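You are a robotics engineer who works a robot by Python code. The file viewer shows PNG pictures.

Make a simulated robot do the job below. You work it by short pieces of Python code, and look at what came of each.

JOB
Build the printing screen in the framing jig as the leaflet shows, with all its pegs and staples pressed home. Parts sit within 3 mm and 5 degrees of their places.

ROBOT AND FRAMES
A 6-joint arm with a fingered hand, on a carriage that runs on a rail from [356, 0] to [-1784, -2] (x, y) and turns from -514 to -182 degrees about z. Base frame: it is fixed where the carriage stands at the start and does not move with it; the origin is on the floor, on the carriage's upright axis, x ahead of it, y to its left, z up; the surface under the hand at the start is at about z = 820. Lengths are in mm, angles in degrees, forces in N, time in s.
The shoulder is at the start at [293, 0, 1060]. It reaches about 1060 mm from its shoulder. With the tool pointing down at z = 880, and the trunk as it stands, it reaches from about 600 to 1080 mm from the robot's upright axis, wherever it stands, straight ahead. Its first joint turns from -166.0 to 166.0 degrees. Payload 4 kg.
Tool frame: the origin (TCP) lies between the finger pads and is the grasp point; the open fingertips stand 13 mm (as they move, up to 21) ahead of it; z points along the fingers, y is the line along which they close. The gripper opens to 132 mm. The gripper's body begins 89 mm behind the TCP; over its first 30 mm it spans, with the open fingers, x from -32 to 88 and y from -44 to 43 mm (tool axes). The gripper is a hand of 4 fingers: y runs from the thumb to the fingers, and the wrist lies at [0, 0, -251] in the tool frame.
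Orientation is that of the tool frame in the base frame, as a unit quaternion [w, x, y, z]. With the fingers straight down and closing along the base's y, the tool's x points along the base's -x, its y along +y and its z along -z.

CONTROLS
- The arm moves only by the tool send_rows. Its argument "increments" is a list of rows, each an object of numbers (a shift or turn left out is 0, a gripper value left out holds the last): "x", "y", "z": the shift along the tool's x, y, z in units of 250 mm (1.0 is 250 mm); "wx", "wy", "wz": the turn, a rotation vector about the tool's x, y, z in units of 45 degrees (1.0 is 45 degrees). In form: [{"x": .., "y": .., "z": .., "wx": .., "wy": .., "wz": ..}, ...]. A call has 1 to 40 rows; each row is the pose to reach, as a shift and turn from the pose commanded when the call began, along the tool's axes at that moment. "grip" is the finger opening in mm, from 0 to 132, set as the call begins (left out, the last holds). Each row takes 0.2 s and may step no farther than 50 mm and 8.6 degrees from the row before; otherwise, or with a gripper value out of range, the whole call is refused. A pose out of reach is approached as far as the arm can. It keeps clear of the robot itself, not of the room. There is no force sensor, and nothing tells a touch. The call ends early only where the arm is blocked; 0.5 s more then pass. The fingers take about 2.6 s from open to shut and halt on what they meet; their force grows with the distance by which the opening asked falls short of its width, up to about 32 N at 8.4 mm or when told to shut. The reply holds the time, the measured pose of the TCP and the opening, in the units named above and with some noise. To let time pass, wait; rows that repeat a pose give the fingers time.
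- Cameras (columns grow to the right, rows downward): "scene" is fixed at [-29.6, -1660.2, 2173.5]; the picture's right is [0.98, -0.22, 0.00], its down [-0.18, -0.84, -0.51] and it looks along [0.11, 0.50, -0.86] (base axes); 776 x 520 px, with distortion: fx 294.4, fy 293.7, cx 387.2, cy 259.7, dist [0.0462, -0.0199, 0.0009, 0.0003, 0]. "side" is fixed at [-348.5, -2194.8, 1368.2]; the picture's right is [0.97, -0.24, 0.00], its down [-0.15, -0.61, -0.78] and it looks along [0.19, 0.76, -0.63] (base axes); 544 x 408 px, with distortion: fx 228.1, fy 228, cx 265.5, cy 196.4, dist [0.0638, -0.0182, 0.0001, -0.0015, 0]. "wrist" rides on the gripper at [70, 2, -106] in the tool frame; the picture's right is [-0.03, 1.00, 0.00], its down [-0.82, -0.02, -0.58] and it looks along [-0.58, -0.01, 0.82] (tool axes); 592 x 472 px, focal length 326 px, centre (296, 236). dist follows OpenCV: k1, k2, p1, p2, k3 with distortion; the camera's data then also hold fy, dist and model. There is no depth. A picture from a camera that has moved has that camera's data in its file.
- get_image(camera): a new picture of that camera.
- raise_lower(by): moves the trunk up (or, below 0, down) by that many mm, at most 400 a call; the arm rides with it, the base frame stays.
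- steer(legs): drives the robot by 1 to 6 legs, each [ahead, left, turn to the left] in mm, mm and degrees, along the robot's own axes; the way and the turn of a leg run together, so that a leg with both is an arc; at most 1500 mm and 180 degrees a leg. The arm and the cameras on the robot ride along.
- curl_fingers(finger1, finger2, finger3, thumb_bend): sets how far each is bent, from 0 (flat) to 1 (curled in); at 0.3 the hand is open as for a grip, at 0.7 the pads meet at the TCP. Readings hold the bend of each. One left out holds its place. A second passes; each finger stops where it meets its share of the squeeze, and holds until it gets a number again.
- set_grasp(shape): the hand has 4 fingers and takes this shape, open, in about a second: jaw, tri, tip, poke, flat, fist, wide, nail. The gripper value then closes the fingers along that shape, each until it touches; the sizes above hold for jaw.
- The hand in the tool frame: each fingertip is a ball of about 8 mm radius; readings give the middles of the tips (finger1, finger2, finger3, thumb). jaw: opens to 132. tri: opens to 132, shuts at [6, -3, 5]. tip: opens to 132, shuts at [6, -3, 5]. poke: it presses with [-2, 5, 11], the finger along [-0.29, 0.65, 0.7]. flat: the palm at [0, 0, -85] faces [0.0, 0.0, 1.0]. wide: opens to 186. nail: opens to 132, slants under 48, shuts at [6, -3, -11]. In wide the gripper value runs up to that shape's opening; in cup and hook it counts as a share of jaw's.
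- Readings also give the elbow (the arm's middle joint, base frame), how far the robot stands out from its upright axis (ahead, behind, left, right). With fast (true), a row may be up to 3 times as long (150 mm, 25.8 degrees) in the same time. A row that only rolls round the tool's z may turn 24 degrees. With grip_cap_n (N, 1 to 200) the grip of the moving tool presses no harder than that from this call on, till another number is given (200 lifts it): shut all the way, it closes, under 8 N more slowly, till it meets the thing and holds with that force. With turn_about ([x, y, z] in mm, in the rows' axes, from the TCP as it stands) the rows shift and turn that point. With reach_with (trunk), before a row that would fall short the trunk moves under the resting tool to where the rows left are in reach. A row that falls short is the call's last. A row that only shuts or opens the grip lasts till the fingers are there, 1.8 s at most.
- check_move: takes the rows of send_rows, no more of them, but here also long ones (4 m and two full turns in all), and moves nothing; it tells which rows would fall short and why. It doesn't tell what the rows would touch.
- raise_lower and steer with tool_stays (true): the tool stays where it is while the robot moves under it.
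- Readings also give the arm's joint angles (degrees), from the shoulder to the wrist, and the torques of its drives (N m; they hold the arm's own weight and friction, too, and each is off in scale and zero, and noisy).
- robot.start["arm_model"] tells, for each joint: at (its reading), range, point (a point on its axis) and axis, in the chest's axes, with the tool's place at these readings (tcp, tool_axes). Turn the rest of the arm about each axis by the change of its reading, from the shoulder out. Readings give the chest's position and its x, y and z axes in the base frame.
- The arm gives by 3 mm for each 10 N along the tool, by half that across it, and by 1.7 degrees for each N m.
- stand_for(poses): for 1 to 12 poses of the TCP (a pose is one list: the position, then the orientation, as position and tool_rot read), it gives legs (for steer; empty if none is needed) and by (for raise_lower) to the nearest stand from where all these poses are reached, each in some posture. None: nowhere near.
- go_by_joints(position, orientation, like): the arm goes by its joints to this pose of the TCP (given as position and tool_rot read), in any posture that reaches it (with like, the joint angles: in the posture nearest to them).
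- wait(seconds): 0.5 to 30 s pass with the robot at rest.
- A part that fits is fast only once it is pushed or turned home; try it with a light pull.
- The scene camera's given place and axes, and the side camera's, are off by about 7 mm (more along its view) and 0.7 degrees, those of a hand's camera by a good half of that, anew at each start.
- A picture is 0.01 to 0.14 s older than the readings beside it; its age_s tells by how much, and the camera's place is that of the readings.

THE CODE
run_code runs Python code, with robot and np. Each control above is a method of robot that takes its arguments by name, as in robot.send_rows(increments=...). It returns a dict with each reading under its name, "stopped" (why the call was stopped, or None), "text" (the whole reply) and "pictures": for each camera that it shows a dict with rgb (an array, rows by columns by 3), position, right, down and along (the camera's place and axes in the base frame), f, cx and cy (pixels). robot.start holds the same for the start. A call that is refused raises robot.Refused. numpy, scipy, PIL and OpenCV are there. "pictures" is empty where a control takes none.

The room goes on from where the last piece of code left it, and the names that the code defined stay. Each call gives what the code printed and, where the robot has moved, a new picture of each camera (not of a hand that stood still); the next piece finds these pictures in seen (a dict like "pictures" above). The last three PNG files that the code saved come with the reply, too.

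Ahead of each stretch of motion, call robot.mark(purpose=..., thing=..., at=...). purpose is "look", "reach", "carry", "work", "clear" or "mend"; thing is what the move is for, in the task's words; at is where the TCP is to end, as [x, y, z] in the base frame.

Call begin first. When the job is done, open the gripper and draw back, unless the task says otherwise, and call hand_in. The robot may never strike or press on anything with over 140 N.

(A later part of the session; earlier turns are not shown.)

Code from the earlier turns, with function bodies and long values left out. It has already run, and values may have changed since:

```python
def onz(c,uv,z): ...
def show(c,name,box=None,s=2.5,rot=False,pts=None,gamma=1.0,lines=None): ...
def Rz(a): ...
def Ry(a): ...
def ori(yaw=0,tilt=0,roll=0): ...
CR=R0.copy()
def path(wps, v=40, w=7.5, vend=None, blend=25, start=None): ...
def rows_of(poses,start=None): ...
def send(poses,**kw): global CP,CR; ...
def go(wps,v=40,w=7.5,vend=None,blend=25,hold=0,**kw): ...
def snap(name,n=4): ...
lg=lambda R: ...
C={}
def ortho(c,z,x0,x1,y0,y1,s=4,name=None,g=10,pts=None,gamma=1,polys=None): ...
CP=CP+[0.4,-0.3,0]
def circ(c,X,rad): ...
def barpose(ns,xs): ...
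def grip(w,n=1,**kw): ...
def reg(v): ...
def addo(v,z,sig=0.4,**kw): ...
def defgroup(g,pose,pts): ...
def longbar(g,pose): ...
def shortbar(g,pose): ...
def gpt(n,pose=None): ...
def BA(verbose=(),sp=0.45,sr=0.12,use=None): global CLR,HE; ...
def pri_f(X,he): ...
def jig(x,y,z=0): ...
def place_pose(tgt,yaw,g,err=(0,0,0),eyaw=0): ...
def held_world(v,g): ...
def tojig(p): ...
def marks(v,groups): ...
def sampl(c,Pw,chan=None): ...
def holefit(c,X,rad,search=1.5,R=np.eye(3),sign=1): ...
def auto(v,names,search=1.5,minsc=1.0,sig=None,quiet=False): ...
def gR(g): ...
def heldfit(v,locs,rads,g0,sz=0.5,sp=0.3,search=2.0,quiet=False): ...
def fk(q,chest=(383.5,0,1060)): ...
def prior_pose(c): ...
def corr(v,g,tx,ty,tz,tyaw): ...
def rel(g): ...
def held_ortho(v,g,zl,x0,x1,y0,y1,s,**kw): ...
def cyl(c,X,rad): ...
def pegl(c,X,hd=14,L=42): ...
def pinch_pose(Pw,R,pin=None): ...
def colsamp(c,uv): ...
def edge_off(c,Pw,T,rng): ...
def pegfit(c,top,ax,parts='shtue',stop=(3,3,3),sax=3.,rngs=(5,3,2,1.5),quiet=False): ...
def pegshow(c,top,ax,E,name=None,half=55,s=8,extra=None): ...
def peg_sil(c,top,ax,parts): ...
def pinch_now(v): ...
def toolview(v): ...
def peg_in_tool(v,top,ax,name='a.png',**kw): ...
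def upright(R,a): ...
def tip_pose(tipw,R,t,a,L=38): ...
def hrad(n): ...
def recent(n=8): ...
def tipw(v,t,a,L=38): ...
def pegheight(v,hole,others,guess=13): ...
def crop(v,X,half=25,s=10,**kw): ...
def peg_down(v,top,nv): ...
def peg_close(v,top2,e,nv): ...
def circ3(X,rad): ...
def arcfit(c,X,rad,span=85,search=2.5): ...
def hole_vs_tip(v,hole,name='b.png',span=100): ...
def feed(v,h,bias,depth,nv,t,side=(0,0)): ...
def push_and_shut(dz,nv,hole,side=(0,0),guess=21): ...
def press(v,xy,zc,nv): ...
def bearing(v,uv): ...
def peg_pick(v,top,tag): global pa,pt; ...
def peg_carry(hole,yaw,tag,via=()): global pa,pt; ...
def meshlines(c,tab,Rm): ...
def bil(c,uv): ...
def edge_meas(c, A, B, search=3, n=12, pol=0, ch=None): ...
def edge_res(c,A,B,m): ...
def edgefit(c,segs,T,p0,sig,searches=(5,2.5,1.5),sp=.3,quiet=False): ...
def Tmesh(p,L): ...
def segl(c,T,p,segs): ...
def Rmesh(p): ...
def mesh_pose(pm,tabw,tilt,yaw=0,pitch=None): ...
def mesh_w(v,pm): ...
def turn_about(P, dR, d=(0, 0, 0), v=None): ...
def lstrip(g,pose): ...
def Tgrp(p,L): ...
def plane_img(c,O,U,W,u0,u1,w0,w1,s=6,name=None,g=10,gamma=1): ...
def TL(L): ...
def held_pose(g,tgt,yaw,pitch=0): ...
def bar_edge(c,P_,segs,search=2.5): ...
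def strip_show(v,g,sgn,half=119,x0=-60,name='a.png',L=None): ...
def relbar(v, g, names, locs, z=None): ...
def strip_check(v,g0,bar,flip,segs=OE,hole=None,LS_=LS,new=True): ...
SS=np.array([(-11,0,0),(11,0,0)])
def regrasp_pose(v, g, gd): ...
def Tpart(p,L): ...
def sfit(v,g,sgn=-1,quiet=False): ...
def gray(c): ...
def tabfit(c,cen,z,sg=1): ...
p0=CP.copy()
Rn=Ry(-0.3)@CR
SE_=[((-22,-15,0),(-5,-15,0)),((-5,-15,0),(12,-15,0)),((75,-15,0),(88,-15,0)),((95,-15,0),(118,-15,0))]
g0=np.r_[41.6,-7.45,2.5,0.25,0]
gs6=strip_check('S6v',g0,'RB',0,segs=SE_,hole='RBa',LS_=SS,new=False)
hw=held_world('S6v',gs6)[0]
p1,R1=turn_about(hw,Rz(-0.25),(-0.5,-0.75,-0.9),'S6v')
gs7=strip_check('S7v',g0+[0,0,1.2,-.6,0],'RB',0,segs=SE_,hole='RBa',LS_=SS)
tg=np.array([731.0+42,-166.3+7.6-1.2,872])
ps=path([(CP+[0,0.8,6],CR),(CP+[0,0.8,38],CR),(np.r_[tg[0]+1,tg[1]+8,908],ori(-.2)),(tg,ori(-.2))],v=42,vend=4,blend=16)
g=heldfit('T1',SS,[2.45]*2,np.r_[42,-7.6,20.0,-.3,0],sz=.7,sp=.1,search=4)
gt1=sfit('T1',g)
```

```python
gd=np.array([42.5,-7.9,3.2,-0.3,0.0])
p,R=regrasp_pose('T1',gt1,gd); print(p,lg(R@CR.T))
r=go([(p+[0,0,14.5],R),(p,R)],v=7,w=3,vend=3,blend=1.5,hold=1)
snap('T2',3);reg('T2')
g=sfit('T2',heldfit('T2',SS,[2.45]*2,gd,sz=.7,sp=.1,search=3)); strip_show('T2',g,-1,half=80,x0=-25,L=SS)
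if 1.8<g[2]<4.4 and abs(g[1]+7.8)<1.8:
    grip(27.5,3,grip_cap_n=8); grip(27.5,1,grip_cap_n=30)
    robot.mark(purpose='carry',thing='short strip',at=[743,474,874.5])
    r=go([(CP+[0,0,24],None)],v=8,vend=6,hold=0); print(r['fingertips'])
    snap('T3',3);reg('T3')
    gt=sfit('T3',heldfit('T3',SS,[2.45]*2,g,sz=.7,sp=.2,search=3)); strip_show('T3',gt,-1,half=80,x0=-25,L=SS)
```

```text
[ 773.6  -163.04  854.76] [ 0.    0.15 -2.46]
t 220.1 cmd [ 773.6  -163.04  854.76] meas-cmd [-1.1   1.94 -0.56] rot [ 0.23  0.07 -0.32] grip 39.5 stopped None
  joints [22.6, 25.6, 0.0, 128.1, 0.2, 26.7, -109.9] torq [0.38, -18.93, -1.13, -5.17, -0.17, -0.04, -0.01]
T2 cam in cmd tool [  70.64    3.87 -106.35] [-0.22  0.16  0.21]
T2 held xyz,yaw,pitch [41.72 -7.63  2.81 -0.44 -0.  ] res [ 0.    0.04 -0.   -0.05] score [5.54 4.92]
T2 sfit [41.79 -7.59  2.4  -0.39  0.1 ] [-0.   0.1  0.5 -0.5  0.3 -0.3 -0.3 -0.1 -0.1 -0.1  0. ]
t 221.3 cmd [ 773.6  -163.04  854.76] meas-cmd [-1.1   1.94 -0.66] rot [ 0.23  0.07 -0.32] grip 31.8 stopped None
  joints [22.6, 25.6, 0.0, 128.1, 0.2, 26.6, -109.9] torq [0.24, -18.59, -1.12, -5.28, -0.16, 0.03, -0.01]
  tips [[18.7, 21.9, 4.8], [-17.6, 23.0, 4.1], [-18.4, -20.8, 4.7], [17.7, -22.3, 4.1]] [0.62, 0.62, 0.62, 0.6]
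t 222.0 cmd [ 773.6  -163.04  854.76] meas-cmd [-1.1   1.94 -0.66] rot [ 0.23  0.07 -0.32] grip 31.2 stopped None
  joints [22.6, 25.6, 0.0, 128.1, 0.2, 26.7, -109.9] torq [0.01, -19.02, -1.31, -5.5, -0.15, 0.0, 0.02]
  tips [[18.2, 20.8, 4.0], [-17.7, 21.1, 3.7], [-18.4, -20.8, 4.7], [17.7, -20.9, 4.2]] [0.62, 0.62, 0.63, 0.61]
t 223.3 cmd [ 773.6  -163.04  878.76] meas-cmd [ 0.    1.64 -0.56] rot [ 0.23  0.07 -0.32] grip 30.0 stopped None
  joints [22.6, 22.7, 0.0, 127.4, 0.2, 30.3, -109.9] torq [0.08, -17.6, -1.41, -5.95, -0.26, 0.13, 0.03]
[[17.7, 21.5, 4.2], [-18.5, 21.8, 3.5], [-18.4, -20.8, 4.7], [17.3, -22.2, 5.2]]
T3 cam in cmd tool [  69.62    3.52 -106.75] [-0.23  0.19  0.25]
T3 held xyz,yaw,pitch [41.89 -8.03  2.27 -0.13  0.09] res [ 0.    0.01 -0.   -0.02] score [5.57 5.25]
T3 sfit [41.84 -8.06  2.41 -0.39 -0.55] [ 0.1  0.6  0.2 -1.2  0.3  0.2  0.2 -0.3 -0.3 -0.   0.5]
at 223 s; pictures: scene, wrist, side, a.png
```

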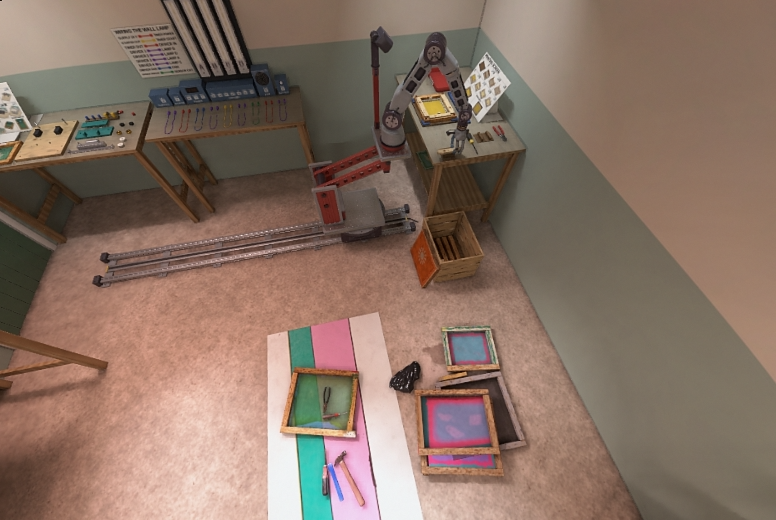

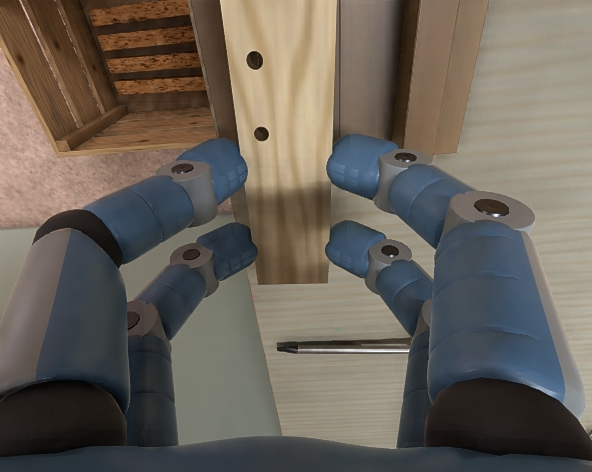

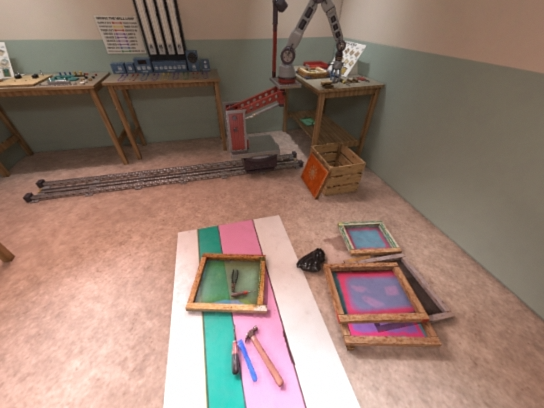

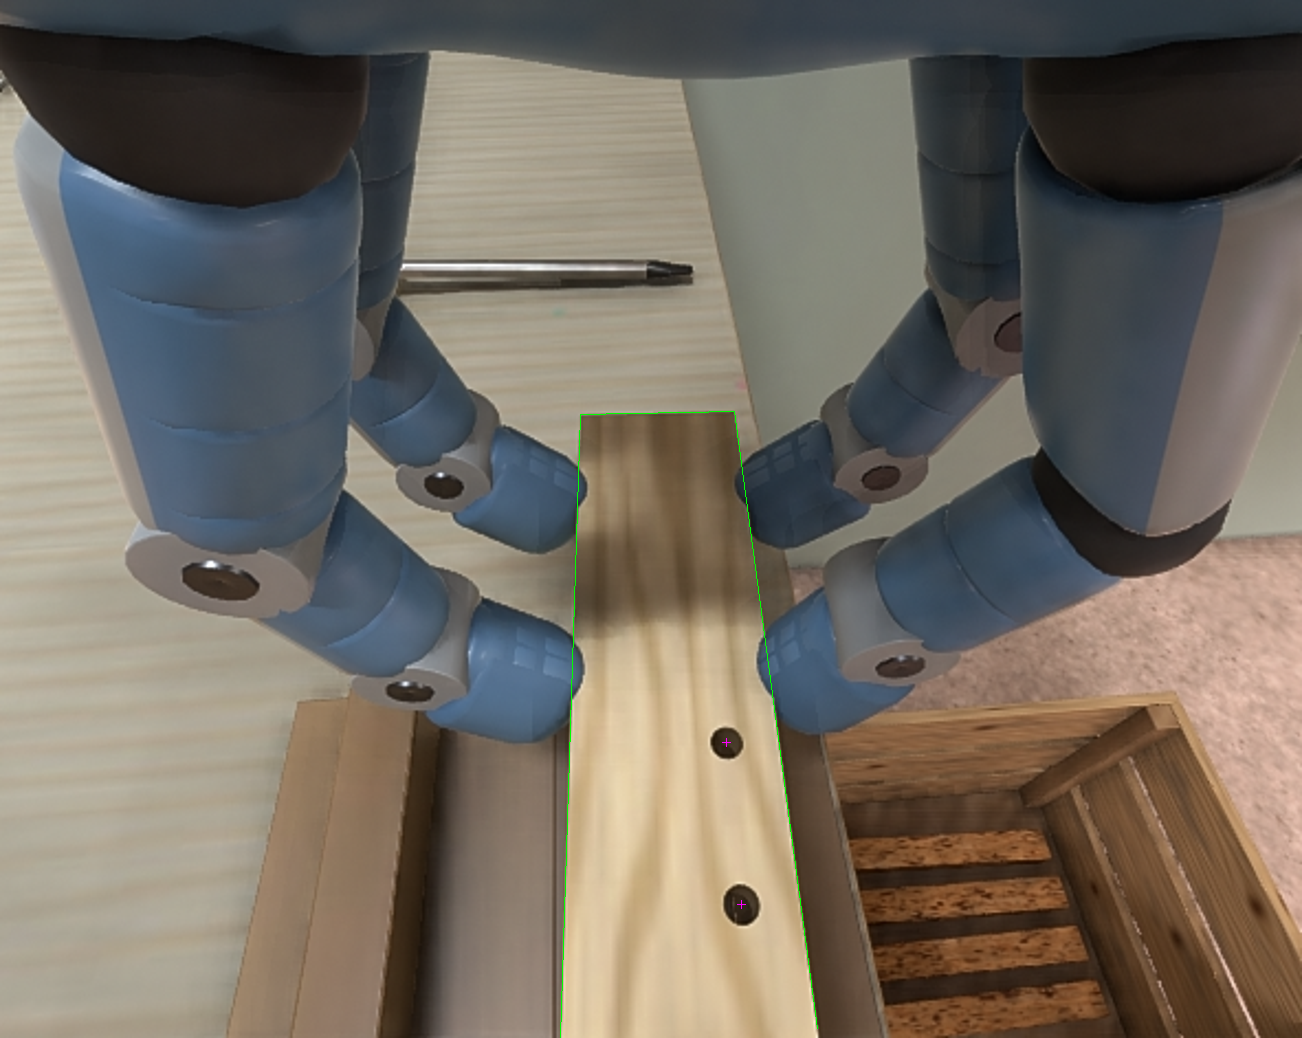

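```python
gt[4]=-0.2
ph,Rh=held_pose(gt,[784.6,481.6-22-1.5,904.5],-180)
print(ph)
ps=path([(np.array([773,-145,917]),ori(-8)),(np.array([760,150,918]),ori(-92)),(ph+[0,-14,6],Rh),(ph,Rh)],v=32,w=8,vend=4,blend=14)
print(len(ps),robot.check_move(increments=rows_of(ps))['text'])
send(ps+[ps[-1]])
snap('T4',4);reg('T4')
gt4=heldfit('T4',SS,[2.45]*2,gt,sz=.4,sp=.1,search=2); print(sfit('T4',gt4))
show(C['T4'],'a.png',s=2.2,rot=True,pts=marks('T4',['FB','NB','RB','LB','rack']))
d,dy=relbar('T4',gt4,['LBa','LBb'],[-11,11])
ortho(C['T4'],870.7,660,810,380,520,s=6,name='b.png')
```

```text
[742.7  450.32 906.76]
26 every row is in reach
fingertips at the last pose, as now bent (base frame): [[761.0, 430.0, 902.0], [725.0, 430.0, 903.0], [725.0, 473.0, 903.0], [761.0, 473.0, 902.0]]
t 229.0 cmd [742.7  450.32 906.76] meas-cmd [-0.1   2.08  1.74] rot [ 0.23  0.08 -0.19] grip 29.9 stopped None
  joints [-51.6, 34.5, 0.0, 98.4, 0.0, 46.8, 142.1] torq [0.52, -24.31, -1.44, -7.78, -0.12, -0.03, -0.05]
T4 cam in cmd tool [  69.88   -0.75 -109.6 ] [0.34 0.01 0.17]
T4 held xyz,yaw,pitch [41.95 -7.92  2.46 -0.12 -0.2 ] res [-0.   -0.02  0.    0.02] score [4.51 3.81]
T4 sfit [41.93 -7.95  2.59 -0.39 -0.82] [-0.5  0.5  0.1 -0.3  0.9 -1.2 -0.2 -0.3 -0.1  0.6  0.1]
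[41.93 -7.95  2.59 -0.39 -0.82]
bar [783.08 481.81 861.67] yaw 179.89 scale 1.0000 scores [2.5 2.4] | strip [784.76 460.46 906.9 ] yaw 179.58 pitch 0.02 | d [ -1.68  21.35 -45.23] dyaw 0.31
at 229 s; pictures: scene, wrist, side, a.png, b.png
```

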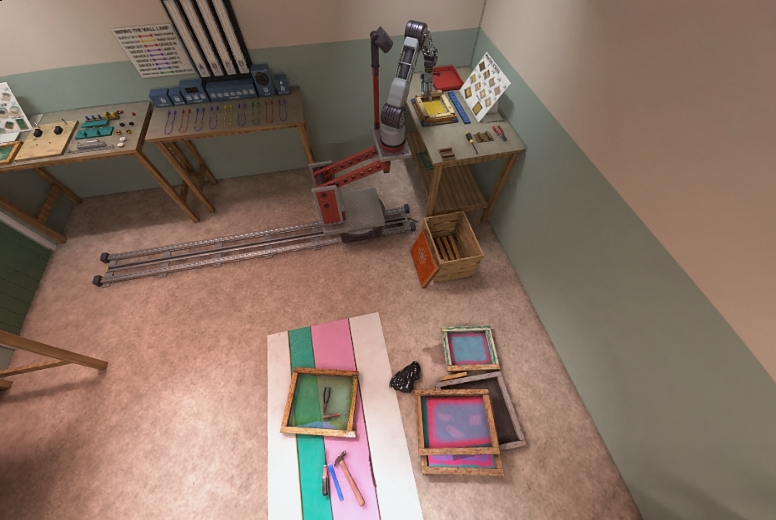

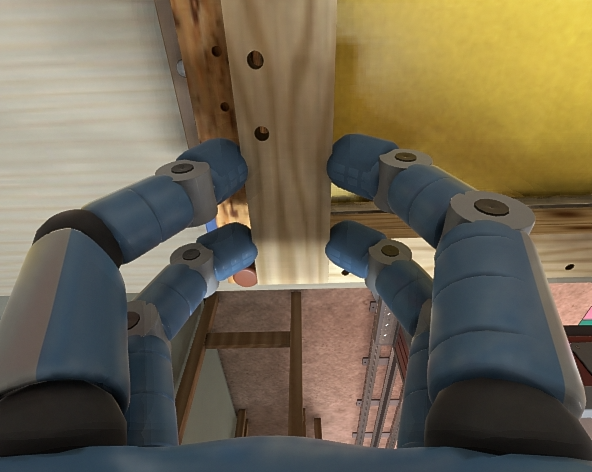

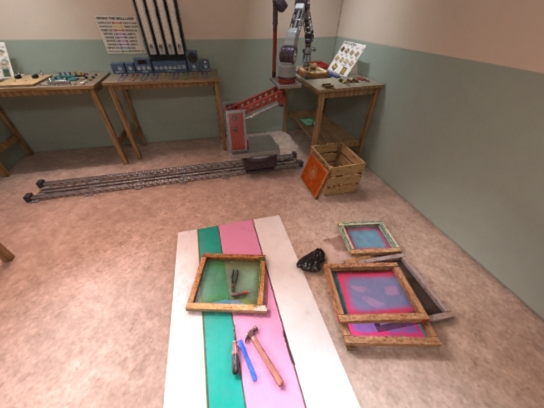

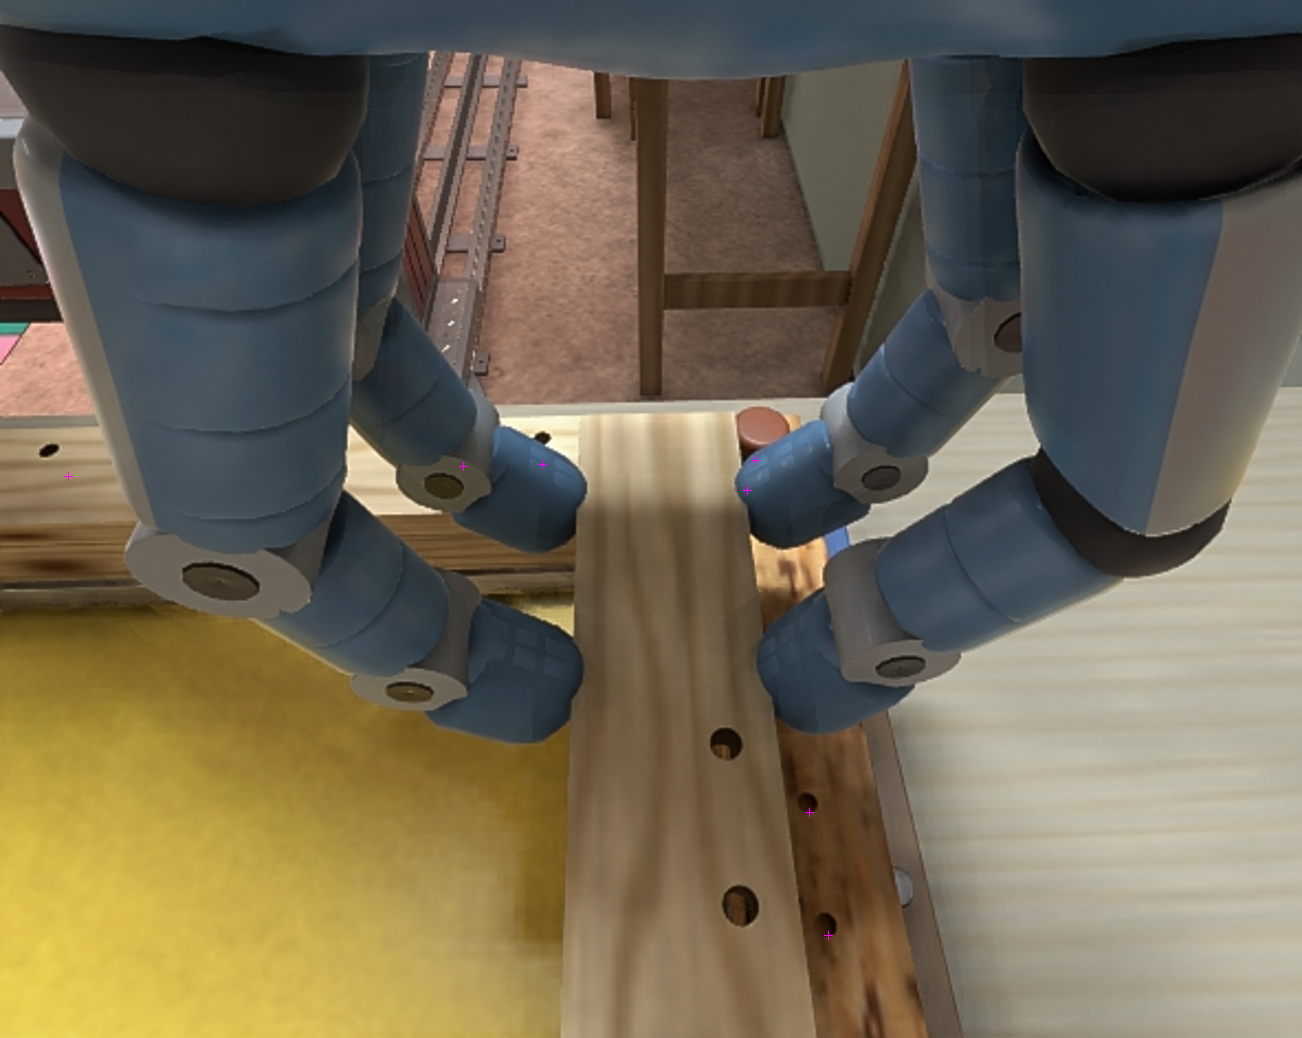

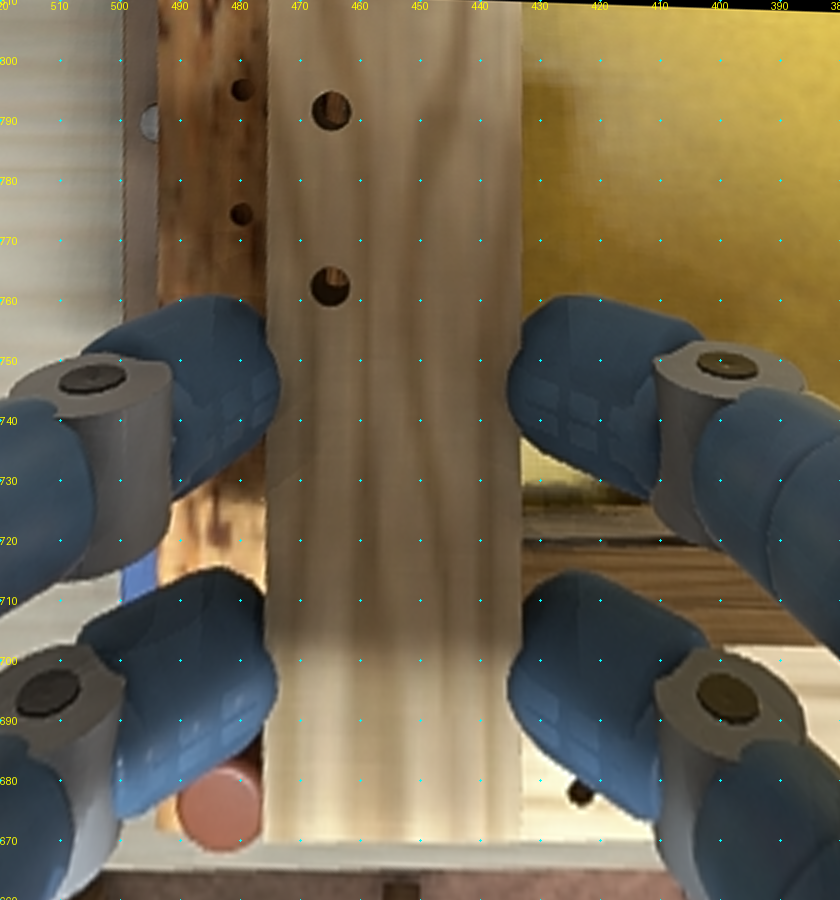

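```python
hw=held_world('T4',gt4)[0]
p1,R1=turn_about(hw,Rz(0.25),(-1.1,19.6,-5.0),'T4')
r=go([(p1,R1)],v=10,vend=3,hold=1)
snap('T5',4);reg('T5')
gt5=heldfit('T5',SS,[2.45]*2,gt4,sz=.4,sp=.1,search=2); print(held_world('T5',gt5))
c=C['T5']
def xedge(c,x,y0,y1,z,search=4,**kw):
    m=edge_meas(c,(x,y0,z),(x,y1,z),search=search,**kw); return np.round(onz(c,m[0],z)[:2],2),round(m[3])
def yedge(c,y,x0,x1,z,search=4,**kw):
    m=edge_meas(c,(x0,y,z),(x1,y,z),search=search,**kw); return np.round(onz(c,m[0],z)[:2],2),round(m[3])
print('near strip inner edge T4',xedge(C['T4'],702.6,275,295,870.7),xedge(C['T4'],702.6,368,378,870.7))
print('tab',tabfit(c,(783.5,446.5),872,-1))
show(c,'a.png',s=2.2,rot=True,pts=marks('T5',['FB','NB','RB','LB','rack']))
ortho(c,870.7,660,810,280,520,s=5,name='b.png')
```

```text
t 230.3 cmd [741.63 469.74 901.76] meas-cmd [0.47 1.96 0.94] rot [ 0.23 -0.03  0.14] grip 29.9 stopped None
  joints [-52.8, 36.6, 0.0, 95.4, 0.0, 47.7, 142.8] torq [0.41, -25.68, -1.36, -7.56, -0.16, -0.06, 0.02]
T5 cam in cmd tool [  72.14   -1.54 -107.49] [ 0.23 -0.04 -0.11]
T5 held xyz,yaw,pitch [41.95 -7.95  2.46 -0.25 -0.2 ] res [ 0.  0. -0. -0.] score [5.03 4.25]
(array([784.79, 480.44, 900.79]), np.float64(-179.75472800348257), np.float64(-0.007467850380736432))
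near strip inner edge T4 (array([704.9 , 286.19]), 20) (array([701.81, 372.81]), 2)
tab [783.85 446.04  23.83]
at 230 s; pictures: scene, wrist, side, a.png, b.png
```

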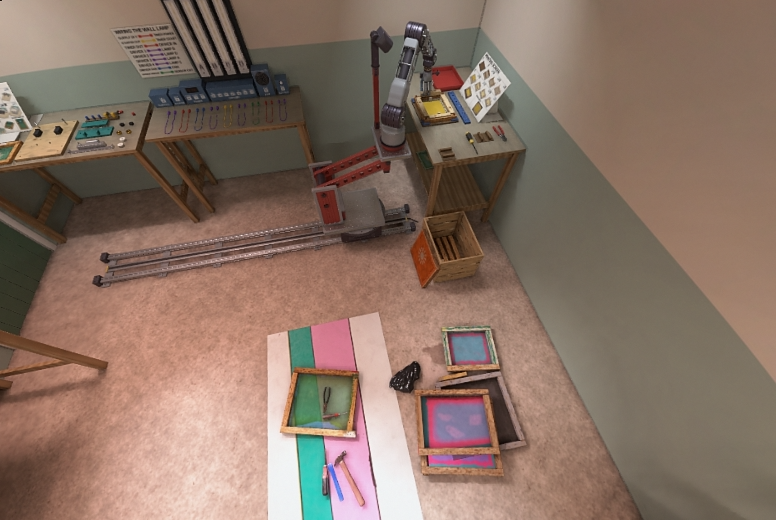

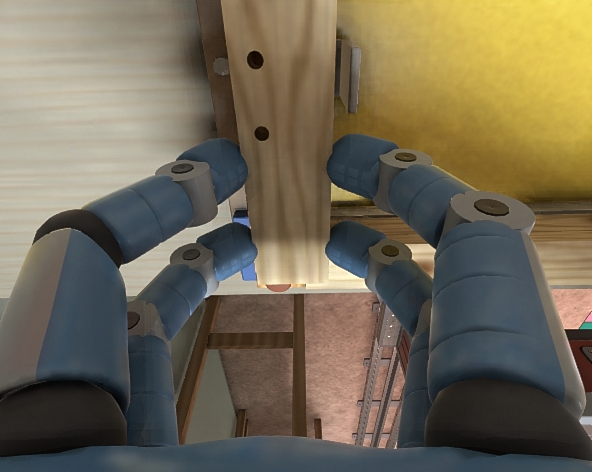

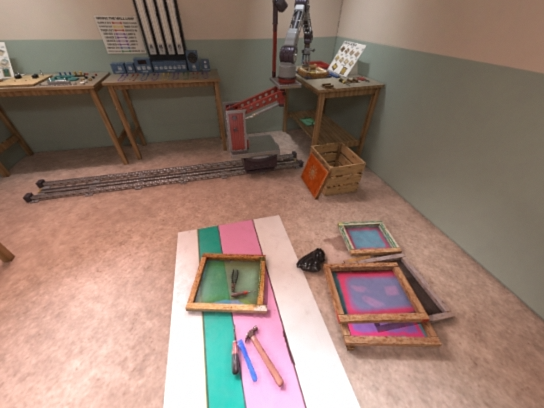

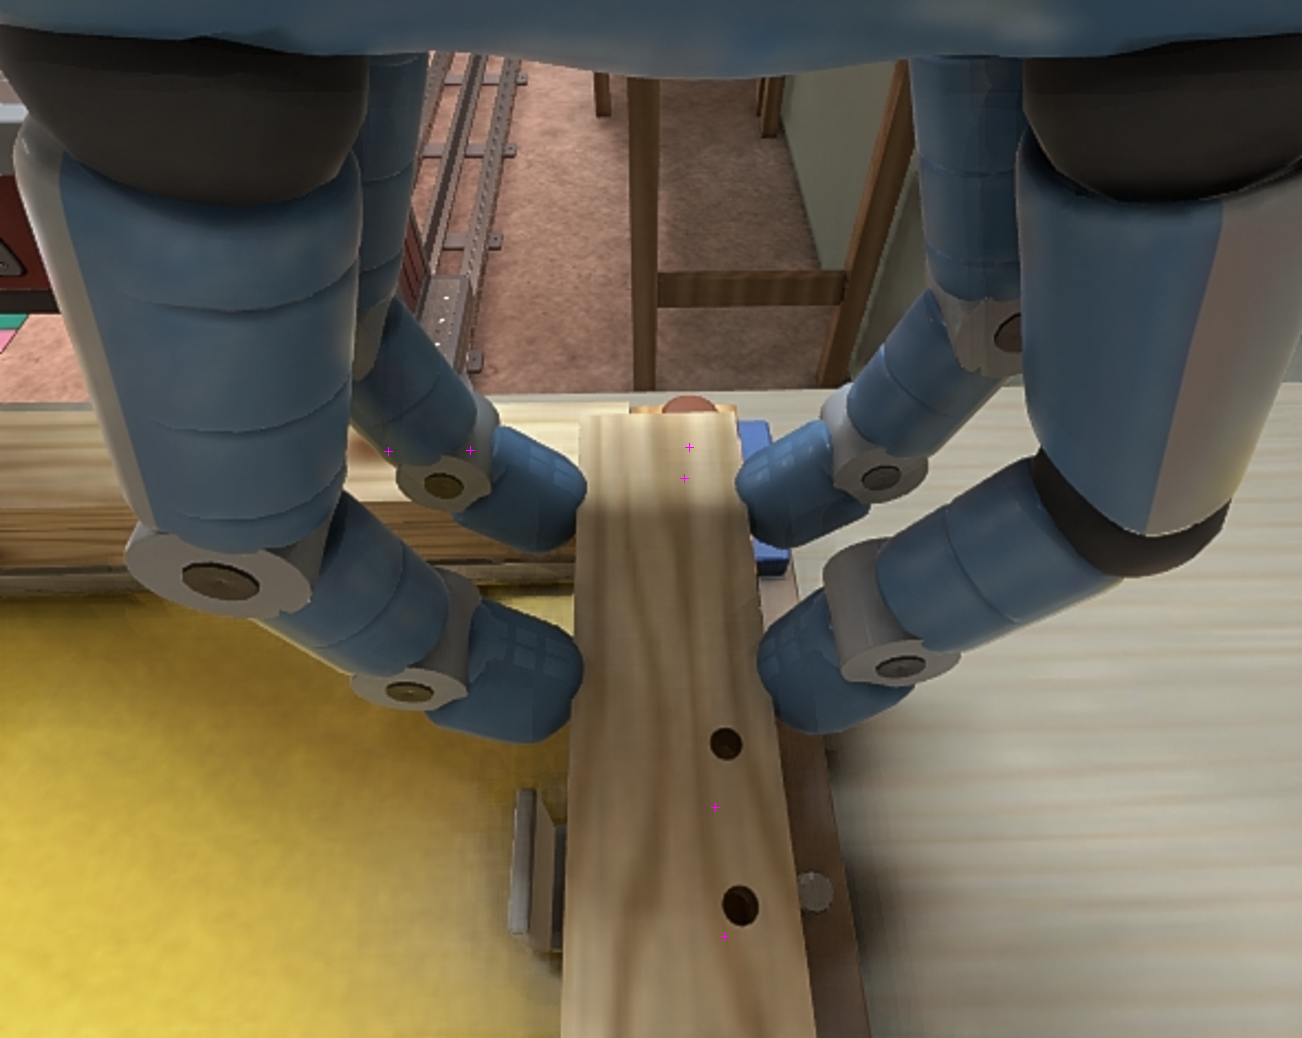

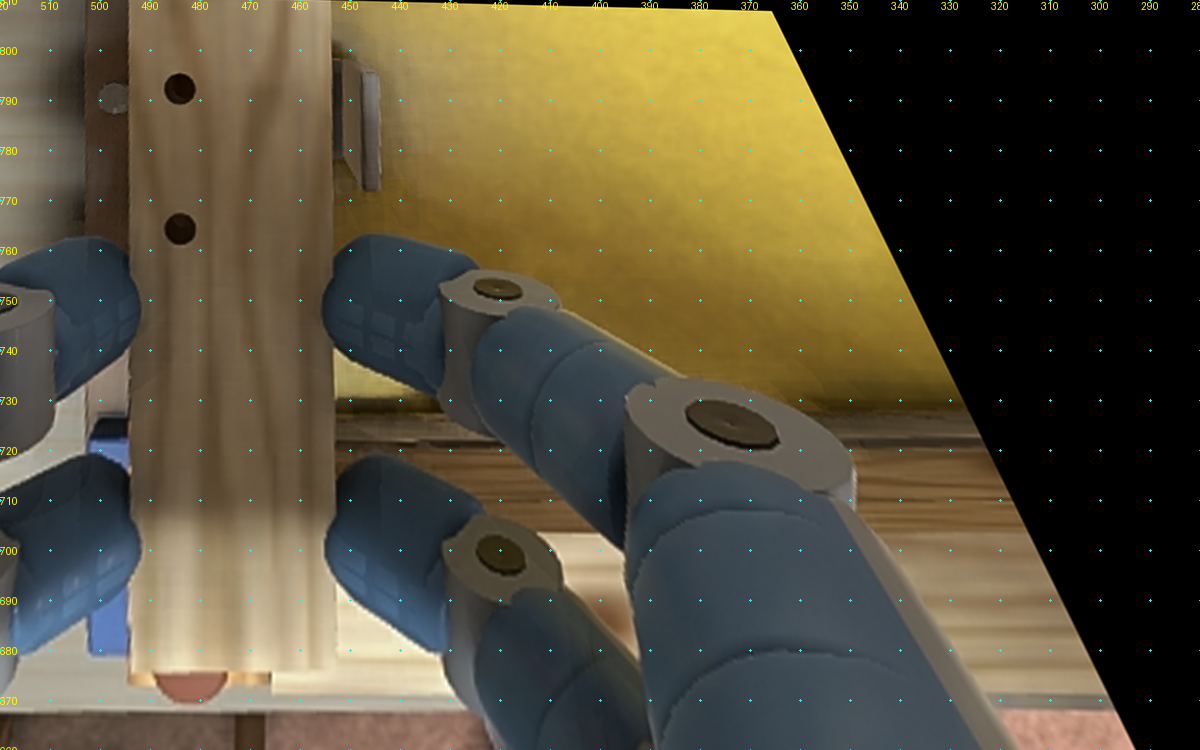

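```python
p0=CP.copy()
r=go([(p0+[0,-0.2,-2],None),(p0+[0,0.2,-20],None),(p0+[-0.4,1.2,-27.8],None)],v=6,vend=2,blend=1.5,hold=1)
gt6=strip_check('T6',gt5,'LB',0,segs=SE_,hole='LBa',LS_=SS)
print(sfit('T6',gt6), tabfit(C['T6'],(783.5,446.5),872,-1))
```

```text
t 231.6 cmd [741.23 470.94 873.96] meas-cmd [-0.73  1.96  1.34] rot [ 0.34 -0.03  0.02] grip 30.0 stopped None
  joints [-52.9, 38.8, 0.0, 96.4, 0.1, 44.5, 142.9] torq [0.59, -23.83, -1.08, -7.51, -0.22, -0.19, 0.04]
T6 cam in cmd tool [  68.84    0.77 -107.9 ] [ 0.37 -0.07 -0.02]
T6 held xyz,yaw,pitch [41.95 -7.95  2.46 -0.25 -0.2 ] res [0. 0. 0. 0.] score [4.72 4.52]
strip [782.45 480.5  873.26] yaw -179.85 pitch 0.02 bar [ 784.93  481.81  861.67 -180.11]
[-14.02 -13.89   0.  ] 11
[  3.  -13.9   0. ] 17
[ 81.18 -14.09   0.  ] 14
[105.87 -14.07   0.  ] 22
strip hole [793.45 480.53 873.25]
T6 sfit [41.92 -7.96  2.49 -0.49 -0.85] [-0.6  0.6  0.9 -1.7  0.9 -0.9 -0.2 -0.3 -0.4  0.6  0.4]
[41.92 -7.96  2.49 -0.49 -0.85] [783.61 446.29  22.92]
at 232 s; pictures: scene, wrist, side, a.png, b.png
```

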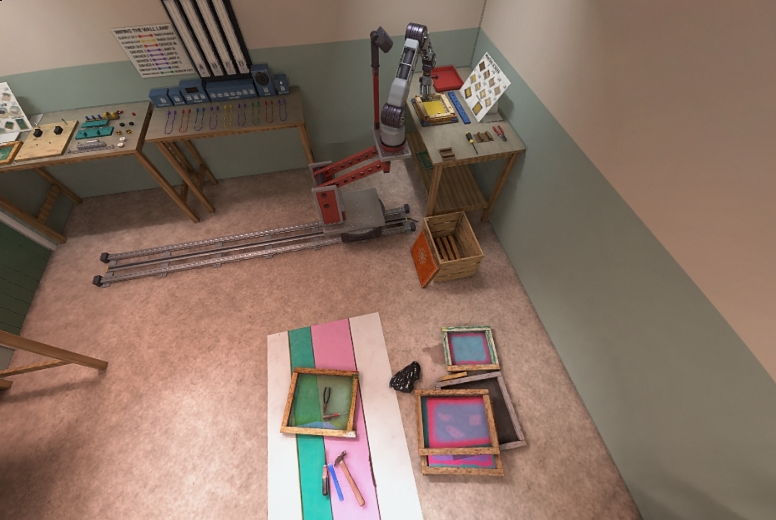

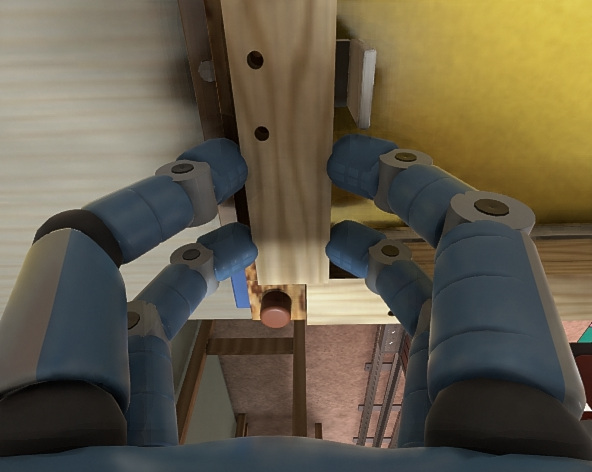

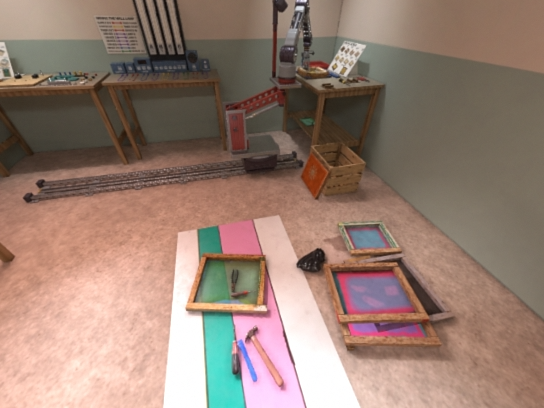

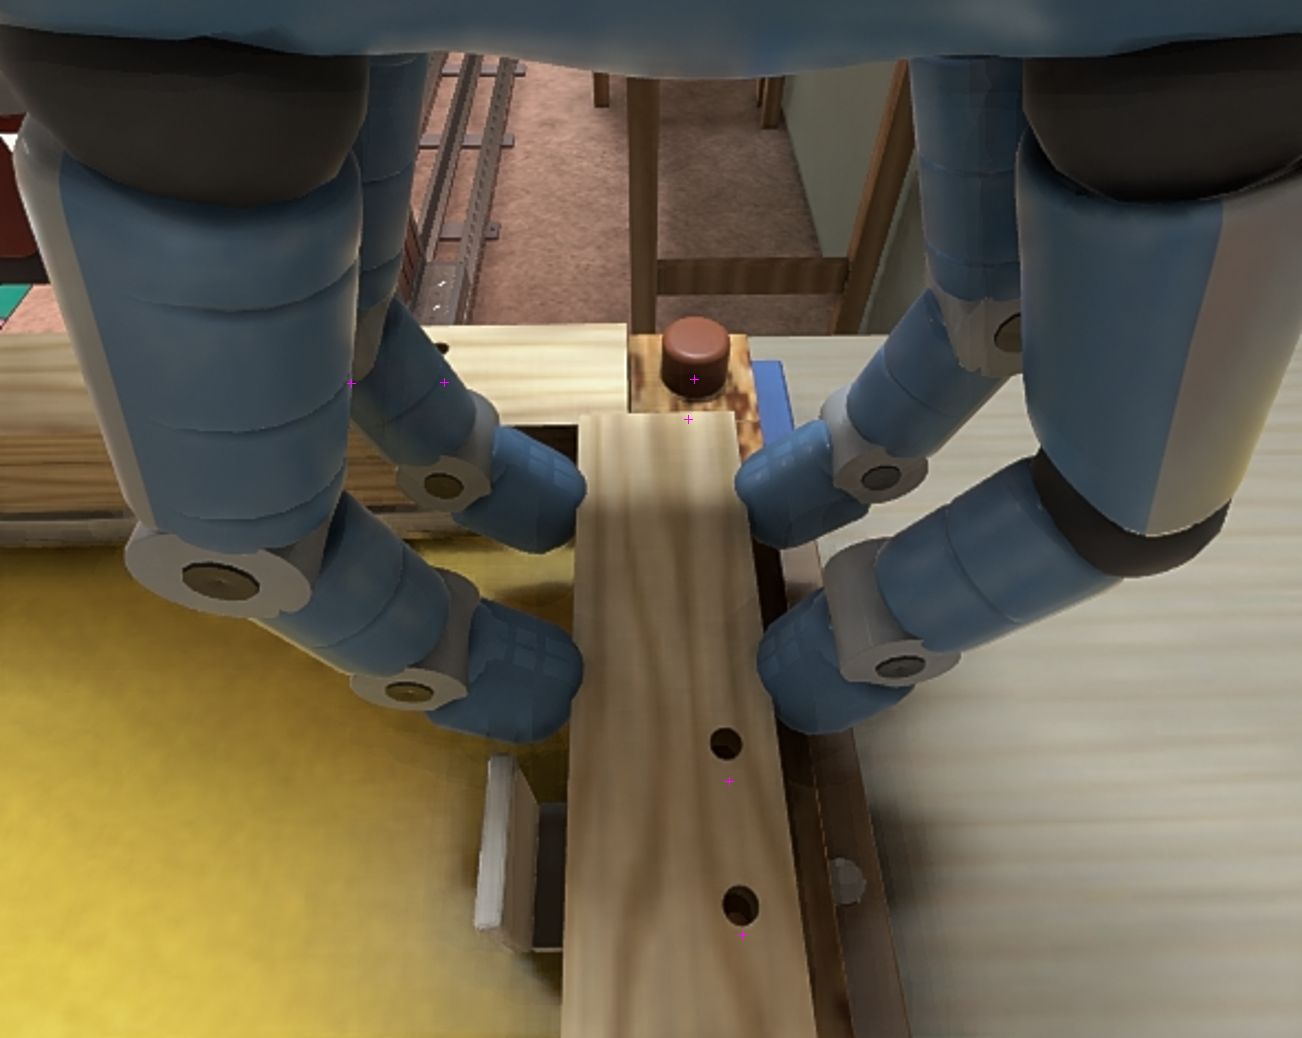

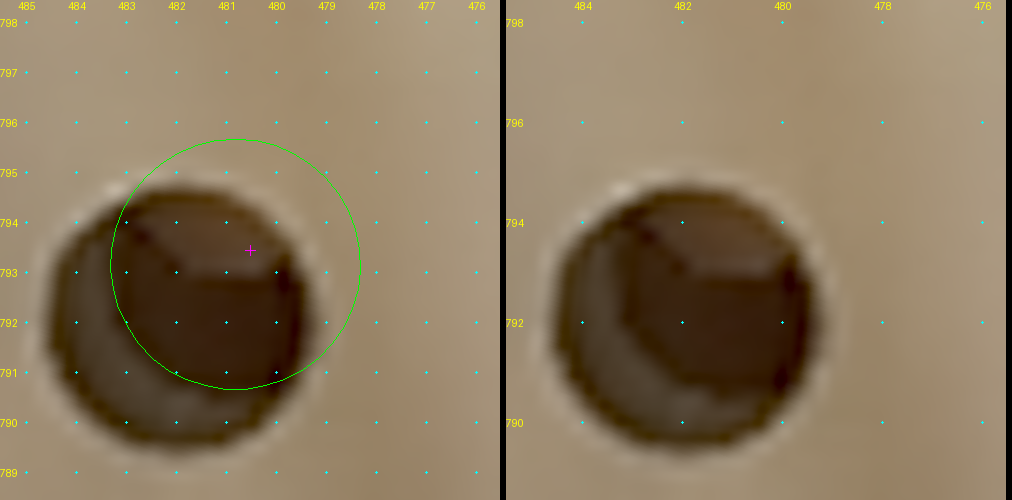

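```python
hw=held_world('T6',gt6)[0]
p1,R1=turn_about(hw,Rz(-0.3),(1.3,0.5,-0.9),'T6')
r=go([(p1,R1)],v=1.5,w=.6,vend=1.5,hold=1)
gt7=strip_check('T7',gt6,'LB',0,segs=SE_,hole='LBa',LS_=SS)
print(tabfit(C['T7'],(783.5,446.5),872,-1))
```

```text
t 232.7 cmd [742.49 471.66 873.06] meas-cmd [-1.19  1.94  2.64] rot [ 0.57  0.2  -0.13] grip 30.8 stopped None
  joints [-52.8, 39.0, 0.0, 96.1, 0.5, 44.6, 142.9] torq [1.02, -23.59, -1.18, -7.23, -0.48, -0.07, 0.1]
T7 cam in cmd tool [  69.59    1.23 -107.7 ] [ 0.59 -0.19  0.01]
T7 held xyz,yaw,pitch [41.9  -7.29  1.94 -0.26 -0.23] res [ 0.    0.03 -0.   -0.04] score [4.74 4.54]
strip [783.54 480.48 873.3 ] yaw 179.77 pitch 0.25 bar [ 784.93  481.81  861.67 -180.11]
[-14.04 -13.72   0.  ] 10
[  2.97 -13.66   0.  ] 18
[ 81.1  -13.68   0.  ] 14
[105.79 -13.71   0.  ] 22
strip hole [794.54 480.44 873.26]
[782.91 445.85  23.46]
at 233 s; pictures: scene, wrist, side, a.png, b.png
```

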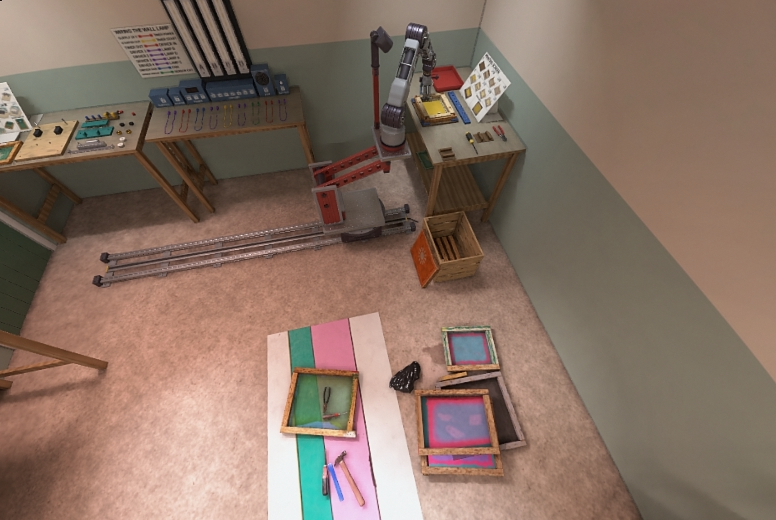

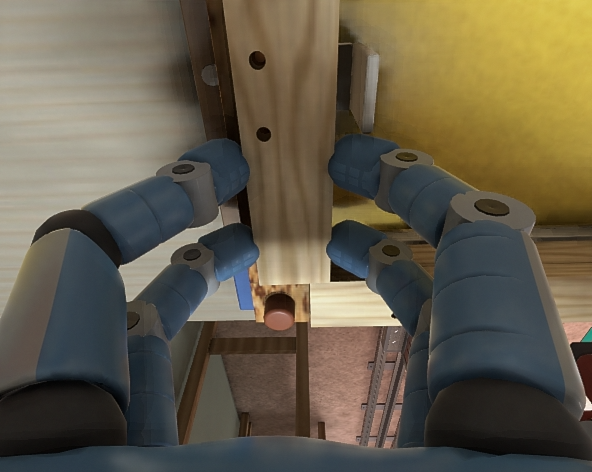

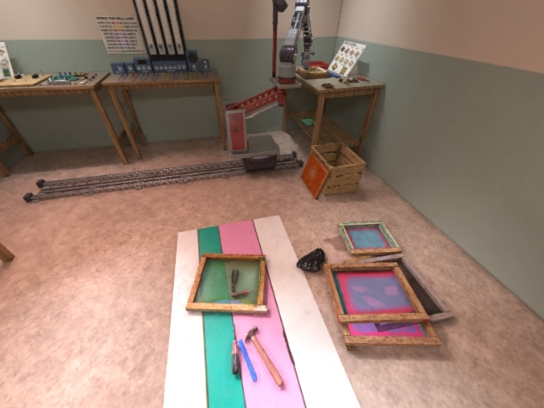

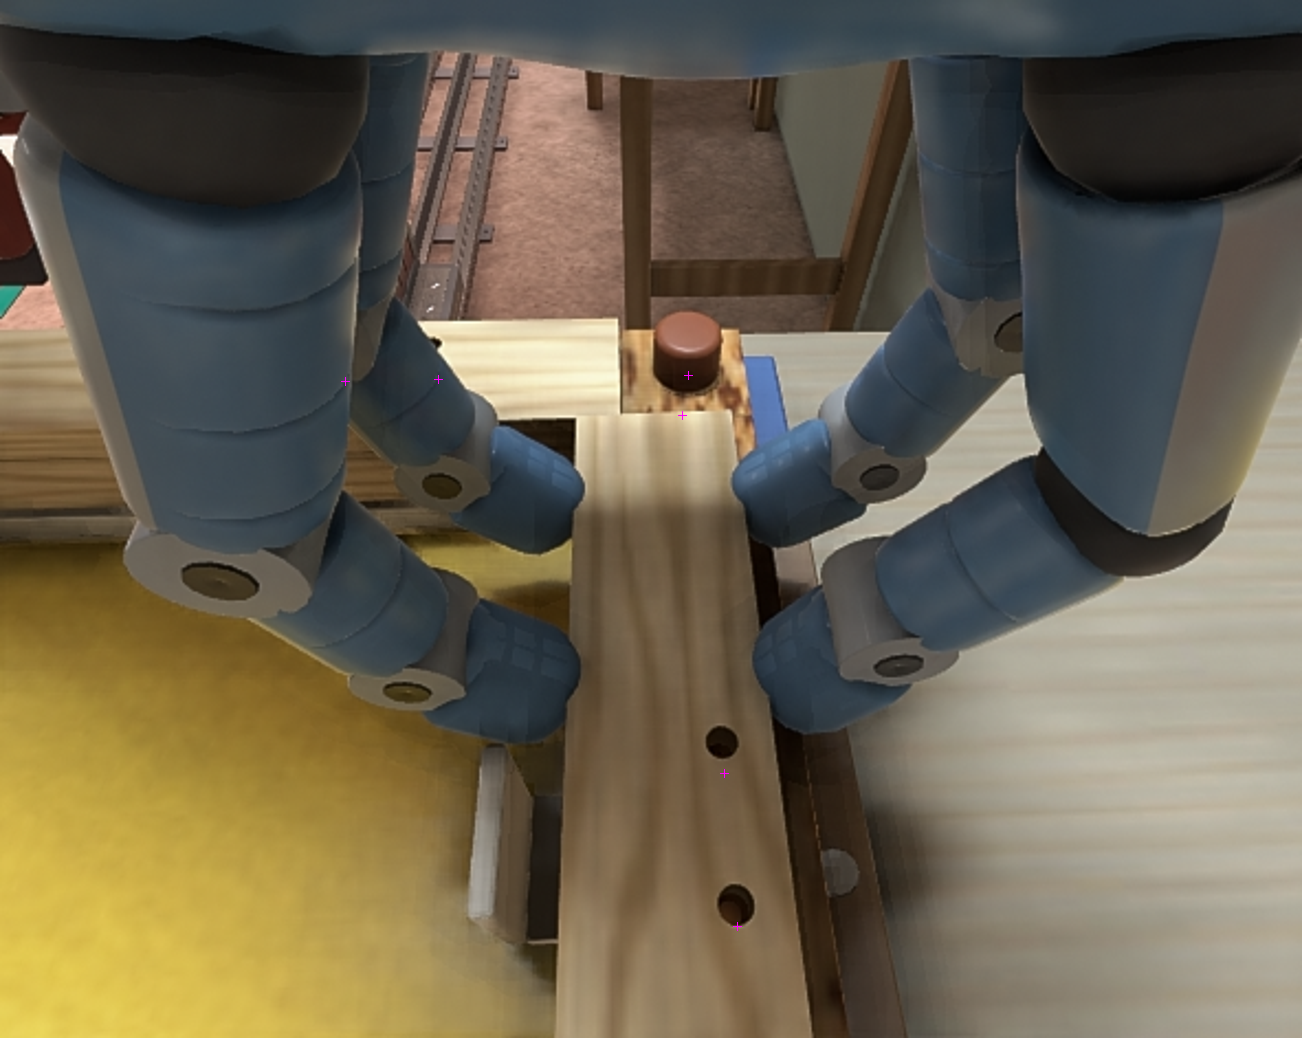

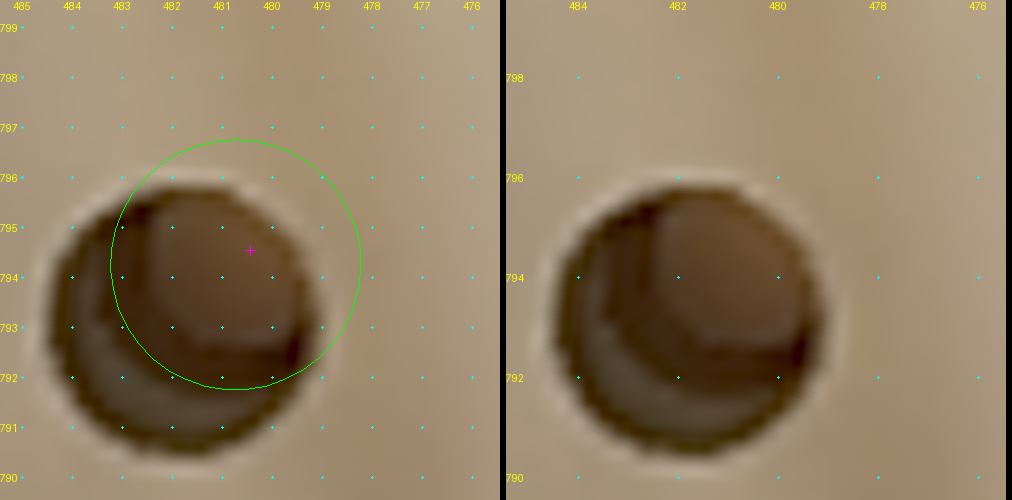

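```python
robot.mark(purpose='clear',thing='short strip',at=[742,472,915])
r=send([(CP+[0,0,0.4],CR)]*3,grip=38.5); print(r['fingertips'])
gt8=strip_check('T8',gt7+[0,0,1.6,-.4,0.2],'LB',0,segs=SE_,hole='LBa',LS_=SS)
print(sfit('T8',gt8),tabfit(C['T8'],(783.5,446.5),872,-1))
```

```text
t 234.2 cmd [742.49 471.66 873.46] meas-cmd [-0.79  1.44  2.14] rot [ 0.46  0.2  -0.13] grip 37.8 stopped None
  joints [-52.8, 39.0, 0.0, 96.1, 0.3, 44.6, 143.0] torq [-0.26, -24.51, -1.2, -7.2, -0.09, -0.25, 0.05]
[[18.1, 25.6, 5.2], [-18.1, 26.1, 4.1], [-18.2, -23.2, 3.3], [17.6, -24.7, 4.8]]
T8 cam in cmd tool [  69.9     1.72 -107.2 ] [ 0.51 -0.14  0.02]
T8 held xyz,yaw,pitch [41.32 -7.04  3.88 -1.31 -0.01] res [-0.   -0.02  0.    0.02] score [4.8  4.53]
strip [783.39 479.74 871.33] yaw -179.17 pitch -0.04 bar [ 784.93  481.81  861.67 -180.11]
[-14.   -14.09   0.  ] 16
[  3.03 -14.14   0.  ] 13
[ 81.09 -13.62   0.  ] 21
[105.81 -13.8    0.  ] 23
strip hole [794.39 479.9  871.33]
T8 sfit [41.35 -7.04  3.77 -1.37  0.27] [ 0.1 -0.   0.4  0.   0.6 -0.9 -0.5 -0.1 -0.1 -0.  -0.1]
[41.35 -7.04  3.77 -1.37  0.27] [782.95 445.9   22.96]
at 234 s; pictures: scene, wrist, side, a.png, b.png
```

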